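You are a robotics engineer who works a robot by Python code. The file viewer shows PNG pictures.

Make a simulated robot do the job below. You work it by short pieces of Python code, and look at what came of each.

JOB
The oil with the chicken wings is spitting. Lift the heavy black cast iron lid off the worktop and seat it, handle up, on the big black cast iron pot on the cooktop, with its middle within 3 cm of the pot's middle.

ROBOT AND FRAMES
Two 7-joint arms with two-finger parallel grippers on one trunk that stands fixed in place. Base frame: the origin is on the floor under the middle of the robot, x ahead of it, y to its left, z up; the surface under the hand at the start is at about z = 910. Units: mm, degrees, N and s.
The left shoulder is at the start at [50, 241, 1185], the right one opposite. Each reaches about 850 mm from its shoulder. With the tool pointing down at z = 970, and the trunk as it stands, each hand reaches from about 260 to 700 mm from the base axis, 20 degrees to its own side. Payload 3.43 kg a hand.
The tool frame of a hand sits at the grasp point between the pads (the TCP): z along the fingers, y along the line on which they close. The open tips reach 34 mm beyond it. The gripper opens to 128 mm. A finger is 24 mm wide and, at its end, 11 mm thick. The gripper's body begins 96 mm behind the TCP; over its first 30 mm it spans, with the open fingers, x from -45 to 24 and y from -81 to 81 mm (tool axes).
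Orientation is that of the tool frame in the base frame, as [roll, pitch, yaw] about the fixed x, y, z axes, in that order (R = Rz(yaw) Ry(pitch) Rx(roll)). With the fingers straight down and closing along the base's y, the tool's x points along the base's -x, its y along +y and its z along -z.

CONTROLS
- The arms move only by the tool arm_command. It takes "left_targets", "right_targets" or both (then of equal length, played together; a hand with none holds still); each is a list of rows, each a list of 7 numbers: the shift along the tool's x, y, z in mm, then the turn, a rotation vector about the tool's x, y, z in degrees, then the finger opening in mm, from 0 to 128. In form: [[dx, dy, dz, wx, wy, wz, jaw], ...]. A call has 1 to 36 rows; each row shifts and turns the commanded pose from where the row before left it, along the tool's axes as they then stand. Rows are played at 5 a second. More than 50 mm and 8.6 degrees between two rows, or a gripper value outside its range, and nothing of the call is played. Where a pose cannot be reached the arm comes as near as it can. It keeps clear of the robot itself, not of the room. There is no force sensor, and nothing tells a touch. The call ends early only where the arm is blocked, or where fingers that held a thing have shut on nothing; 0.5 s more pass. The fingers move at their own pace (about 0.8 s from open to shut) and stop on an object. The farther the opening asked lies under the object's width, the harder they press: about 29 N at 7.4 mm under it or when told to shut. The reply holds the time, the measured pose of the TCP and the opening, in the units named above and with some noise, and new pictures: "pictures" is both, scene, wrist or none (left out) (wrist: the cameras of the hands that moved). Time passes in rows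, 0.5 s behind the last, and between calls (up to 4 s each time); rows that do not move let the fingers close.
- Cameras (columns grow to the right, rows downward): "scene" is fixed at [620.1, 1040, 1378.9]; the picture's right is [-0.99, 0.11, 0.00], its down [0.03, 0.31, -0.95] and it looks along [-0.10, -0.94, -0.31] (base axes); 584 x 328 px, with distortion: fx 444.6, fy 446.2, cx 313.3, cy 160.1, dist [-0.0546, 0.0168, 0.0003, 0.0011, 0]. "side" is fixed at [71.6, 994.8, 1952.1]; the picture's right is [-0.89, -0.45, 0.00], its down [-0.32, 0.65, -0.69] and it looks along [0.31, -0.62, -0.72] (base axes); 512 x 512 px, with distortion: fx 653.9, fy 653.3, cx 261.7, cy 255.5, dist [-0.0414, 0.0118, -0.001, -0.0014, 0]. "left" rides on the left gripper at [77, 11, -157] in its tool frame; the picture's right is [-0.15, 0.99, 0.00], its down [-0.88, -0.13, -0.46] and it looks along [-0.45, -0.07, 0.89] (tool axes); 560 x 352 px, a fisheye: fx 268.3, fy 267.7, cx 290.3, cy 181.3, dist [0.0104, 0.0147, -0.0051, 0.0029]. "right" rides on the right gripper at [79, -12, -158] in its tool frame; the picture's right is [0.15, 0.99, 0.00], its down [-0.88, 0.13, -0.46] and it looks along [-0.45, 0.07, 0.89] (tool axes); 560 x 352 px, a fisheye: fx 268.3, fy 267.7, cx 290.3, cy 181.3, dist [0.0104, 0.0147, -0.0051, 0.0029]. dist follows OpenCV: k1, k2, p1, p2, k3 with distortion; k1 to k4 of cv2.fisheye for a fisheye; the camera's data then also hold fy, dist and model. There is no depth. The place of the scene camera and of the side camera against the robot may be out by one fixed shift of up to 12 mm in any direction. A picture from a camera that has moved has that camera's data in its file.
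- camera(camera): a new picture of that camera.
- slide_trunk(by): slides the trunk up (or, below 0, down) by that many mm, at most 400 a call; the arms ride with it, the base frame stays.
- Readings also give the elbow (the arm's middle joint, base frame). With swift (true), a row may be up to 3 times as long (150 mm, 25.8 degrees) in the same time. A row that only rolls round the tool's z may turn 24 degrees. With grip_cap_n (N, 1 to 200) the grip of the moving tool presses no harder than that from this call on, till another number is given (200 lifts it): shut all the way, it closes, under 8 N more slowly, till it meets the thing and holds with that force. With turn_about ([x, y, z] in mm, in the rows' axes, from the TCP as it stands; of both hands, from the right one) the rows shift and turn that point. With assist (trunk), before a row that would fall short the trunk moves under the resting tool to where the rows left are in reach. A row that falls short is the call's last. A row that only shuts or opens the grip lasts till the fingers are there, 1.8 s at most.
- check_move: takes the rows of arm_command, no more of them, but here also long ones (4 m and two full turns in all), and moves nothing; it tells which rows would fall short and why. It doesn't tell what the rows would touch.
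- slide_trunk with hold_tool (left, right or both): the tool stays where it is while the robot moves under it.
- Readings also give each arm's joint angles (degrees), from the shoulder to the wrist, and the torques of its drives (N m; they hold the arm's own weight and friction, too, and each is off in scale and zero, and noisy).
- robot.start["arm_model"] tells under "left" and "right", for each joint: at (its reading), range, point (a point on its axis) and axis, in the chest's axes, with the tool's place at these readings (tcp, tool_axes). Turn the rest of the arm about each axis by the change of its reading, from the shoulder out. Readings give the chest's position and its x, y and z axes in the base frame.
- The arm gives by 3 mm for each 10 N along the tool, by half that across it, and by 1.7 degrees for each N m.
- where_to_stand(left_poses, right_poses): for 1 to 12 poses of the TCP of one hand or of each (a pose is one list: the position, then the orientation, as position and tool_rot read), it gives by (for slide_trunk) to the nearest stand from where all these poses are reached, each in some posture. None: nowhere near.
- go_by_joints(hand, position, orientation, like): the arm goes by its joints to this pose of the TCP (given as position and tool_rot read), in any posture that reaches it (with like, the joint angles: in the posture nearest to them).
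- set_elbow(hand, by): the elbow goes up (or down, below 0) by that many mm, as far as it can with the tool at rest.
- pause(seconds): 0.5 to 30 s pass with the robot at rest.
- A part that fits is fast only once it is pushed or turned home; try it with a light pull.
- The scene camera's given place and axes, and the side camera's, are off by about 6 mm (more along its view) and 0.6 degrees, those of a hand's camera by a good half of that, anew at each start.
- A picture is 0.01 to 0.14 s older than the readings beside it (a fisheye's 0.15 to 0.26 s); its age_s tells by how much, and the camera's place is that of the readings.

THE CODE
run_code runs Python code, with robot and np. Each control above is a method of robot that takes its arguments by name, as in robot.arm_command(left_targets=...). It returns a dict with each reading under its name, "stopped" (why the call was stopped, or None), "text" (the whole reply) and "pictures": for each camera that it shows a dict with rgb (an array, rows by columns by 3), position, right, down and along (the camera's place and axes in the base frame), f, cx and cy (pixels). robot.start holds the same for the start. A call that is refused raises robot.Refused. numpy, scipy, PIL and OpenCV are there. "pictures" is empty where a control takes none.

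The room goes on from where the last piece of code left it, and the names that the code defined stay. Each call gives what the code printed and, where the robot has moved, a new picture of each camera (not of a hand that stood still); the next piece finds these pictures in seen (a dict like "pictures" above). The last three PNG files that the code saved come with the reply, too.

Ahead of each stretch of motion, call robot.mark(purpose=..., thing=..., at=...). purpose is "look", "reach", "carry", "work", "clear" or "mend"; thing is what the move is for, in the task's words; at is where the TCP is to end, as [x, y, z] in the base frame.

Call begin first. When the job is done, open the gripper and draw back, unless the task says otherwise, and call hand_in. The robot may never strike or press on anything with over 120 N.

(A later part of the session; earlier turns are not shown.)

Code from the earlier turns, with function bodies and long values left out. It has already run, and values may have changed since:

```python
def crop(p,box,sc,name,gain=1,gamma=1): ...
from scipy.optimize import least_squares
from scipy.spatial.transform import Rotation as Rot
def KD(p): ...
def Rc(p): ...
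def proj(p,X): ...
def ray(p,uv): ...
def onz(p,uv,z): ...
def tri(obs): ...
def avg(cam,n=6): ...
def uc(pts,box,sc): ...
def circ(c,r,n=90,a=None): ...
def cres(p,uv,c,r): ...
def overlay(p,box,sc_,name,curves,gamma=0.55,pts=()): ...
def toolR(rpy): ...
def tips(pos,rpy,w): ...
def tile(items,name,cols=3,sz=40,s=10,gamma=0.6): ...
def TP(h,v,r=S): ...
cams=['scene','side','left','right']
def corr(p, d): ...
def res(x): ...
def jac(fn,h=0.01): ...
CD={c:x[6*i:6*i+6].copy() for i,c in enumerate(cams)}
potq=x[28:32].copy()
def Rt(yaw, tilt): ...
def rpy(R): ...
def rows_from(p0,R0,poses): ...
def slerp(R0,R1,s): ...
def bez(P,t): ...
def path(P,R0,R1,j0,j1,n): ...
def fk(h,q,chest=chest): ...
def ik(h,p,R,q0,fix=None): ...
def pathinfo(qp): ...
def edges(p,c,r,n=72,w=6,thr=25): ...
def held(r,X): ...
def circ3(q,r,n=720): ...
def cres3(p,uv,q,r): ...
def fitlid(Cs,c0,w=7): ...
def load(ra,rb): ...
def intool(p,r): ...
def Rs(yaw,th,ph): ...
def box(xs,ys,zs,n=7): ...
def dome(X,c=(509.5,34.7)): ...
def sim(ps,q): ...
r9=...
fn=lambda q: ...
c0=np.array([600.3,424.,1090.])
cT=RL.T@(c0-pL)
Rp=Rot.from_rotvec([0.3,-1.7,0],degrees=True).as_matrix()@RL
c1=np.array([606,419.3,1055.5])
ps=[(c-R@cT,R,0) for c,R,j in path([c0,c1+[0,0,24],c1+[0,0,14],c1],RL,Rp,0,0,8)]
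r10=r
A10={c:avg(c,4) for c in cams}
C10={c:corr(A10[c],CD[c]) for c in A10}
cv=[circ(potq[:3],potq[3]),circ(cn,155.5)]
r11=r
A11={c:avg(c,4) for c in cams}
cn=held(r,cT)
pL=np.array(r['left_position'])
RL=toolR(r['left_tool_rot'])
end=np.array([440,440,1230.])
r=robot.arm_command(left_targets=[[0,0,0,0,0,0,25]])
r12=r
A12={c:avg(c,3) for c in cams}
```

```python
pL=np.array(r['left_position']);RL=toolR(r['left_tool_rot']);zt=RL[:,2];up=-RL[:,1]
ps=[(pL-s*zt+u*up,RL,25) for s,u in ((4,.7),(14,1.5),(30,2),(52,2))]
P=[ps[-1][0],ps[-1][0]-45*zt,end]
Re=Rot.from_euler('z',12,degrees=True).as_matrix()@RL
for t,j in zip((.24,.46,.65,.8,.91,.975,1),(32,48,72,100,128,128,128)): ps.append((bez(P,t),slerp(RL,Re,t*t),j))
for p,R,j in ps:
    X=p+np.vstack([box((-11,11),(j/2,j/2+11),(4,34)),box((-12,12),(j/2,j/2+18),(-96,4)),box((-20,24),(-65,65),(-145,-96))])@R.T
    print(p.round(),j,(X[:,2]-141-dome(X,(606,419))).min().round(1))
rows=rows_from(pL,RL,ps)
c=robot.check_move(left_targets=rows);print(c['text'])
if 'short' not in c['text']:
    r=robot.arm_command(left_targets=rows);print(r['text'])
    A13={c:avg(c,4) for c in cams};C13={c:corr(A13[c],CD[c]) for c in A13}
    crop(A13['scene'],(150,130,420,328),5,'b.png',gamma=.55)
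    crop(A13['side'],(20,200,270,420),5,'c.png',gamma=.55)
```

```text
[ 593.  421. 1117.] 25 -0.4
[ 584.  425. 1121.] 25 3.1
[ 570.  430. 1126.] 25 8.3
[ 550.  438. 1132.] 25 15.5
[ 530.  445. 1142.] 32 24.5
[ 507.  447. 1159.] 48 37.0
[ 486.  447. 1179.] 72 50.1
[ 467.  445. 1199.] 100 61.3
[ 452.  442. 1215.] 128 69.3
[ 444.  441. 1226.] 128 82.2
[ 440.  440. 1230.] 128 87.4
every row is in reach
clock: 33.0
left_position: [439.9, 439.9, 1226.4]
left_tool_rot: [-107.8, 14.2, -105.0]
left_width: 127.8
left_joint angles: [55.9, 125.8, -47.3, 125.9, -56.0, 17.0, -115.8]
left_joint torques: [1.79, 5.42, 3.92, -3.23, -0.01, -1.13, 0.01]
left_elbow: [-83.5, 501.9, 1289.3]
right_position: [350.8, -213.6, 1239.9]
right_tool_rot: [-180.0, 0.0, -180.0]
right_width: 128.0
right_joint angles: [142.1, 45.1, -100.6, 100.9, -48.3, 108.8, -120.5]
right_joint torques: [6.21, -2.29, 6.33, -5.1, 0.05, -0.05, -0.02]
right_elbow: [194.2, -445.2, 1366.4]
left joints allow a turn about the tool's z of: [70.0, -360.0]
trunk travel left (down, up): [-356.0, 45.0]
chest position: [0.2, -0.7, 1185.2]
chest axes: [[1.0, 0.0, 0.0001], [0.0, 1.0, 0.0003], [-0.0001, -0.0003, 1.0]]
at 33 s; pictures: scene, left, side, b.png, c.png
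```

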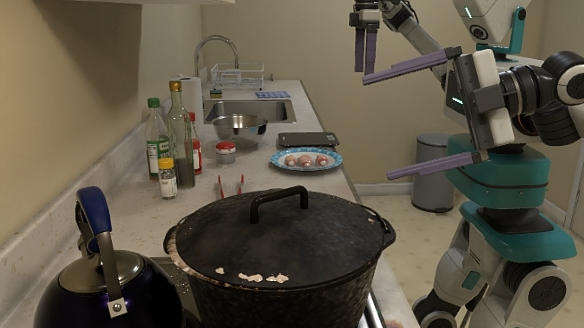

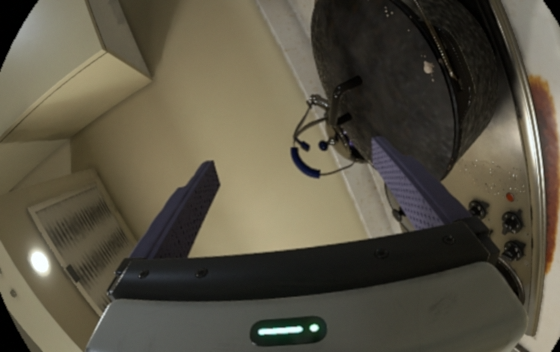

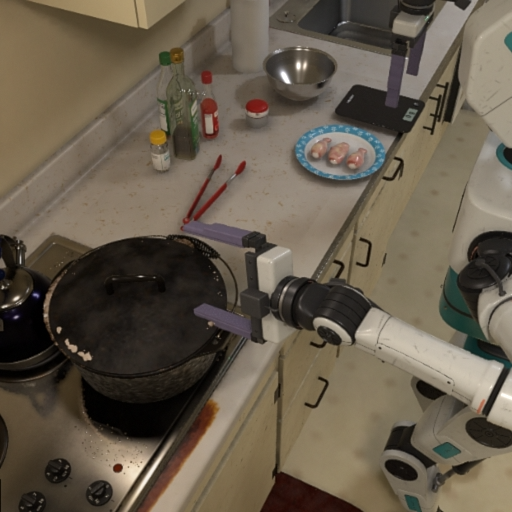

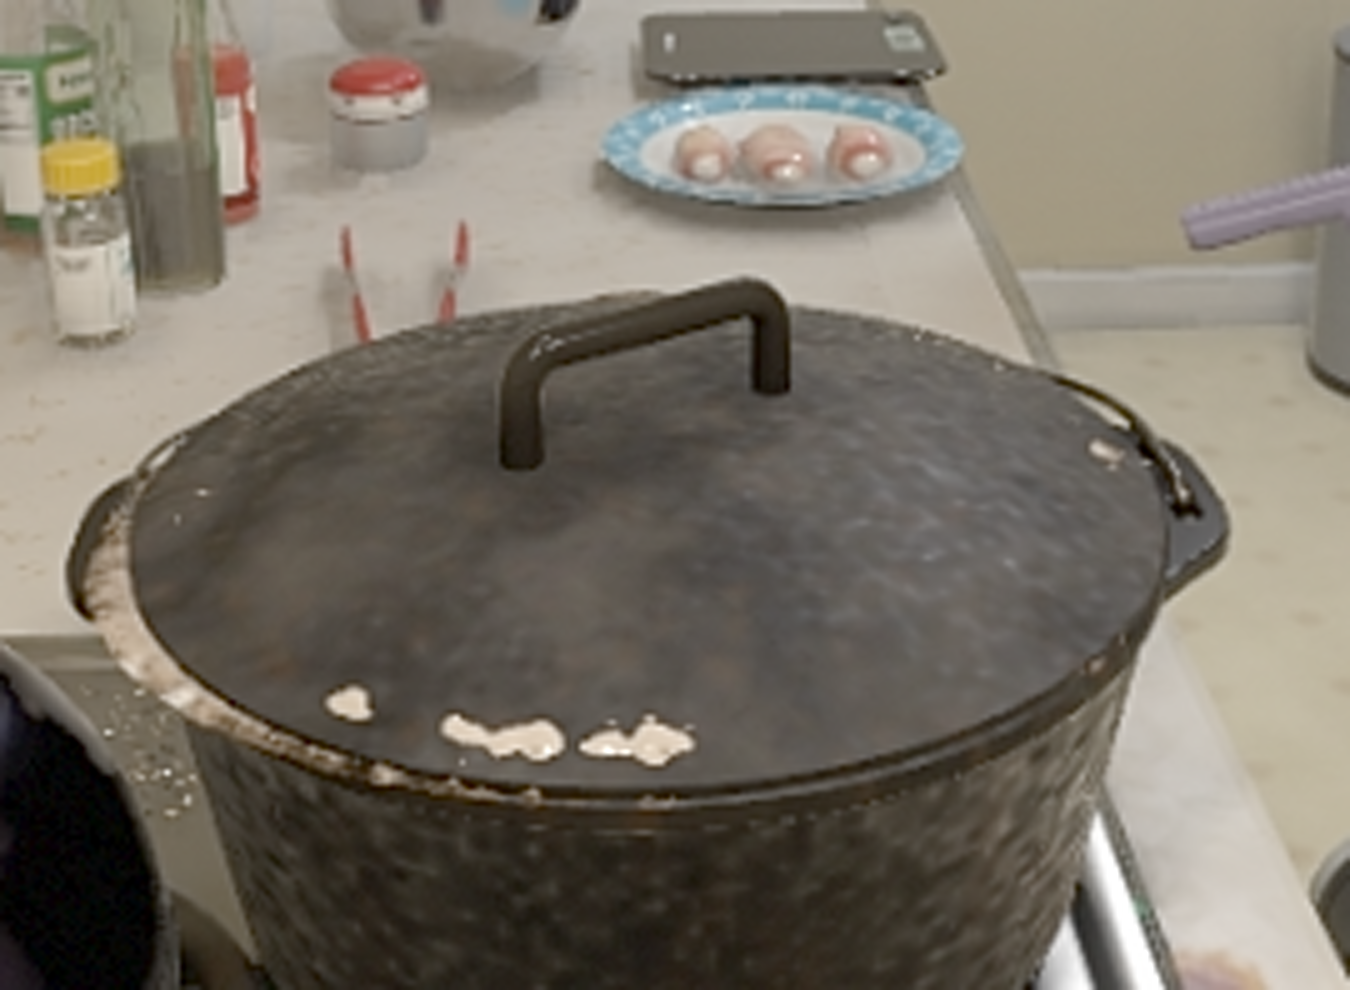

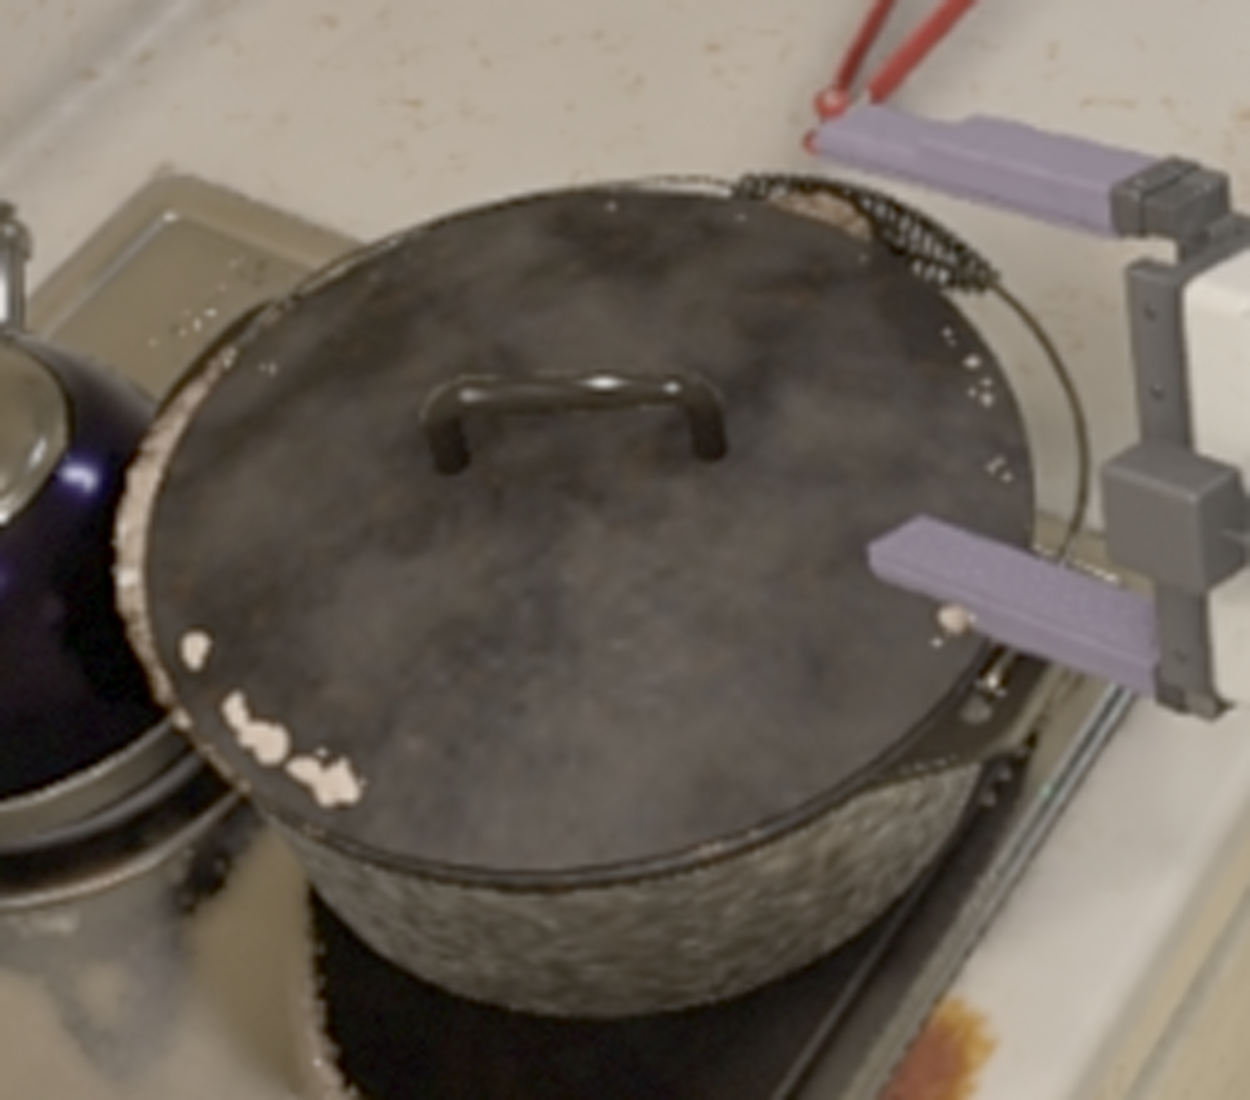

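```python
f1=tri([(C13['scene'],uc((522,462),(150,130),5)),(C13['side'],uc((451,460),(20,200),5))])
f2=tri([(C13['scene'],uc((771,388),(150,130),5)),(C13['side'],uc((708,449),(20,200),5))])
m=(f1[0]+f2[0])/2;print(f1,f2,m,'offset',np.linalg.norm(m[:2]-potq[:2]))
Ls={'scene':uc([(131,560),(160,645),(240,712),(380,767),(610,798),(790,788),(950,750),(1090,665),(1168,540),(300,370),(220,412)],(150,130),5),
'side':uc([(146,570),(175,450),(160,670),(240,785),(400,862),(540,877),(720,843),(870,770),(1036,500),(1000,360),(660,194)],(20,200),5)}
fn=lambda q:np.concatenate([cres3(C13[k],v,q,156) for k,v in Ls.items()])
f=least_squares(fn,np.r_[cn,0,0],jac=jac(fn));print(f.x.round(1),np.abs(f.fun).max().round(2))
```

```text
(array([ 645.40343545,  441.23418403, 1082.04324351]), [array([-0.2, -0.2]), array([0.1, 0.2])]) (array([ 567.96893244,  396.89341667, 1082.60618323]), [array([-0.1, -0.1]), array([0.1, 0.1])]) [ 606.68618394  419.06380035 1082.32471337] offset 0.3876082639572204
[ 605.3  419.8 1058.2   -0.7    0.1] 0.88
at 33 s; pictures: none, as the robot has not moved
```

Request:
hand_in()

```text
Handed in.
```

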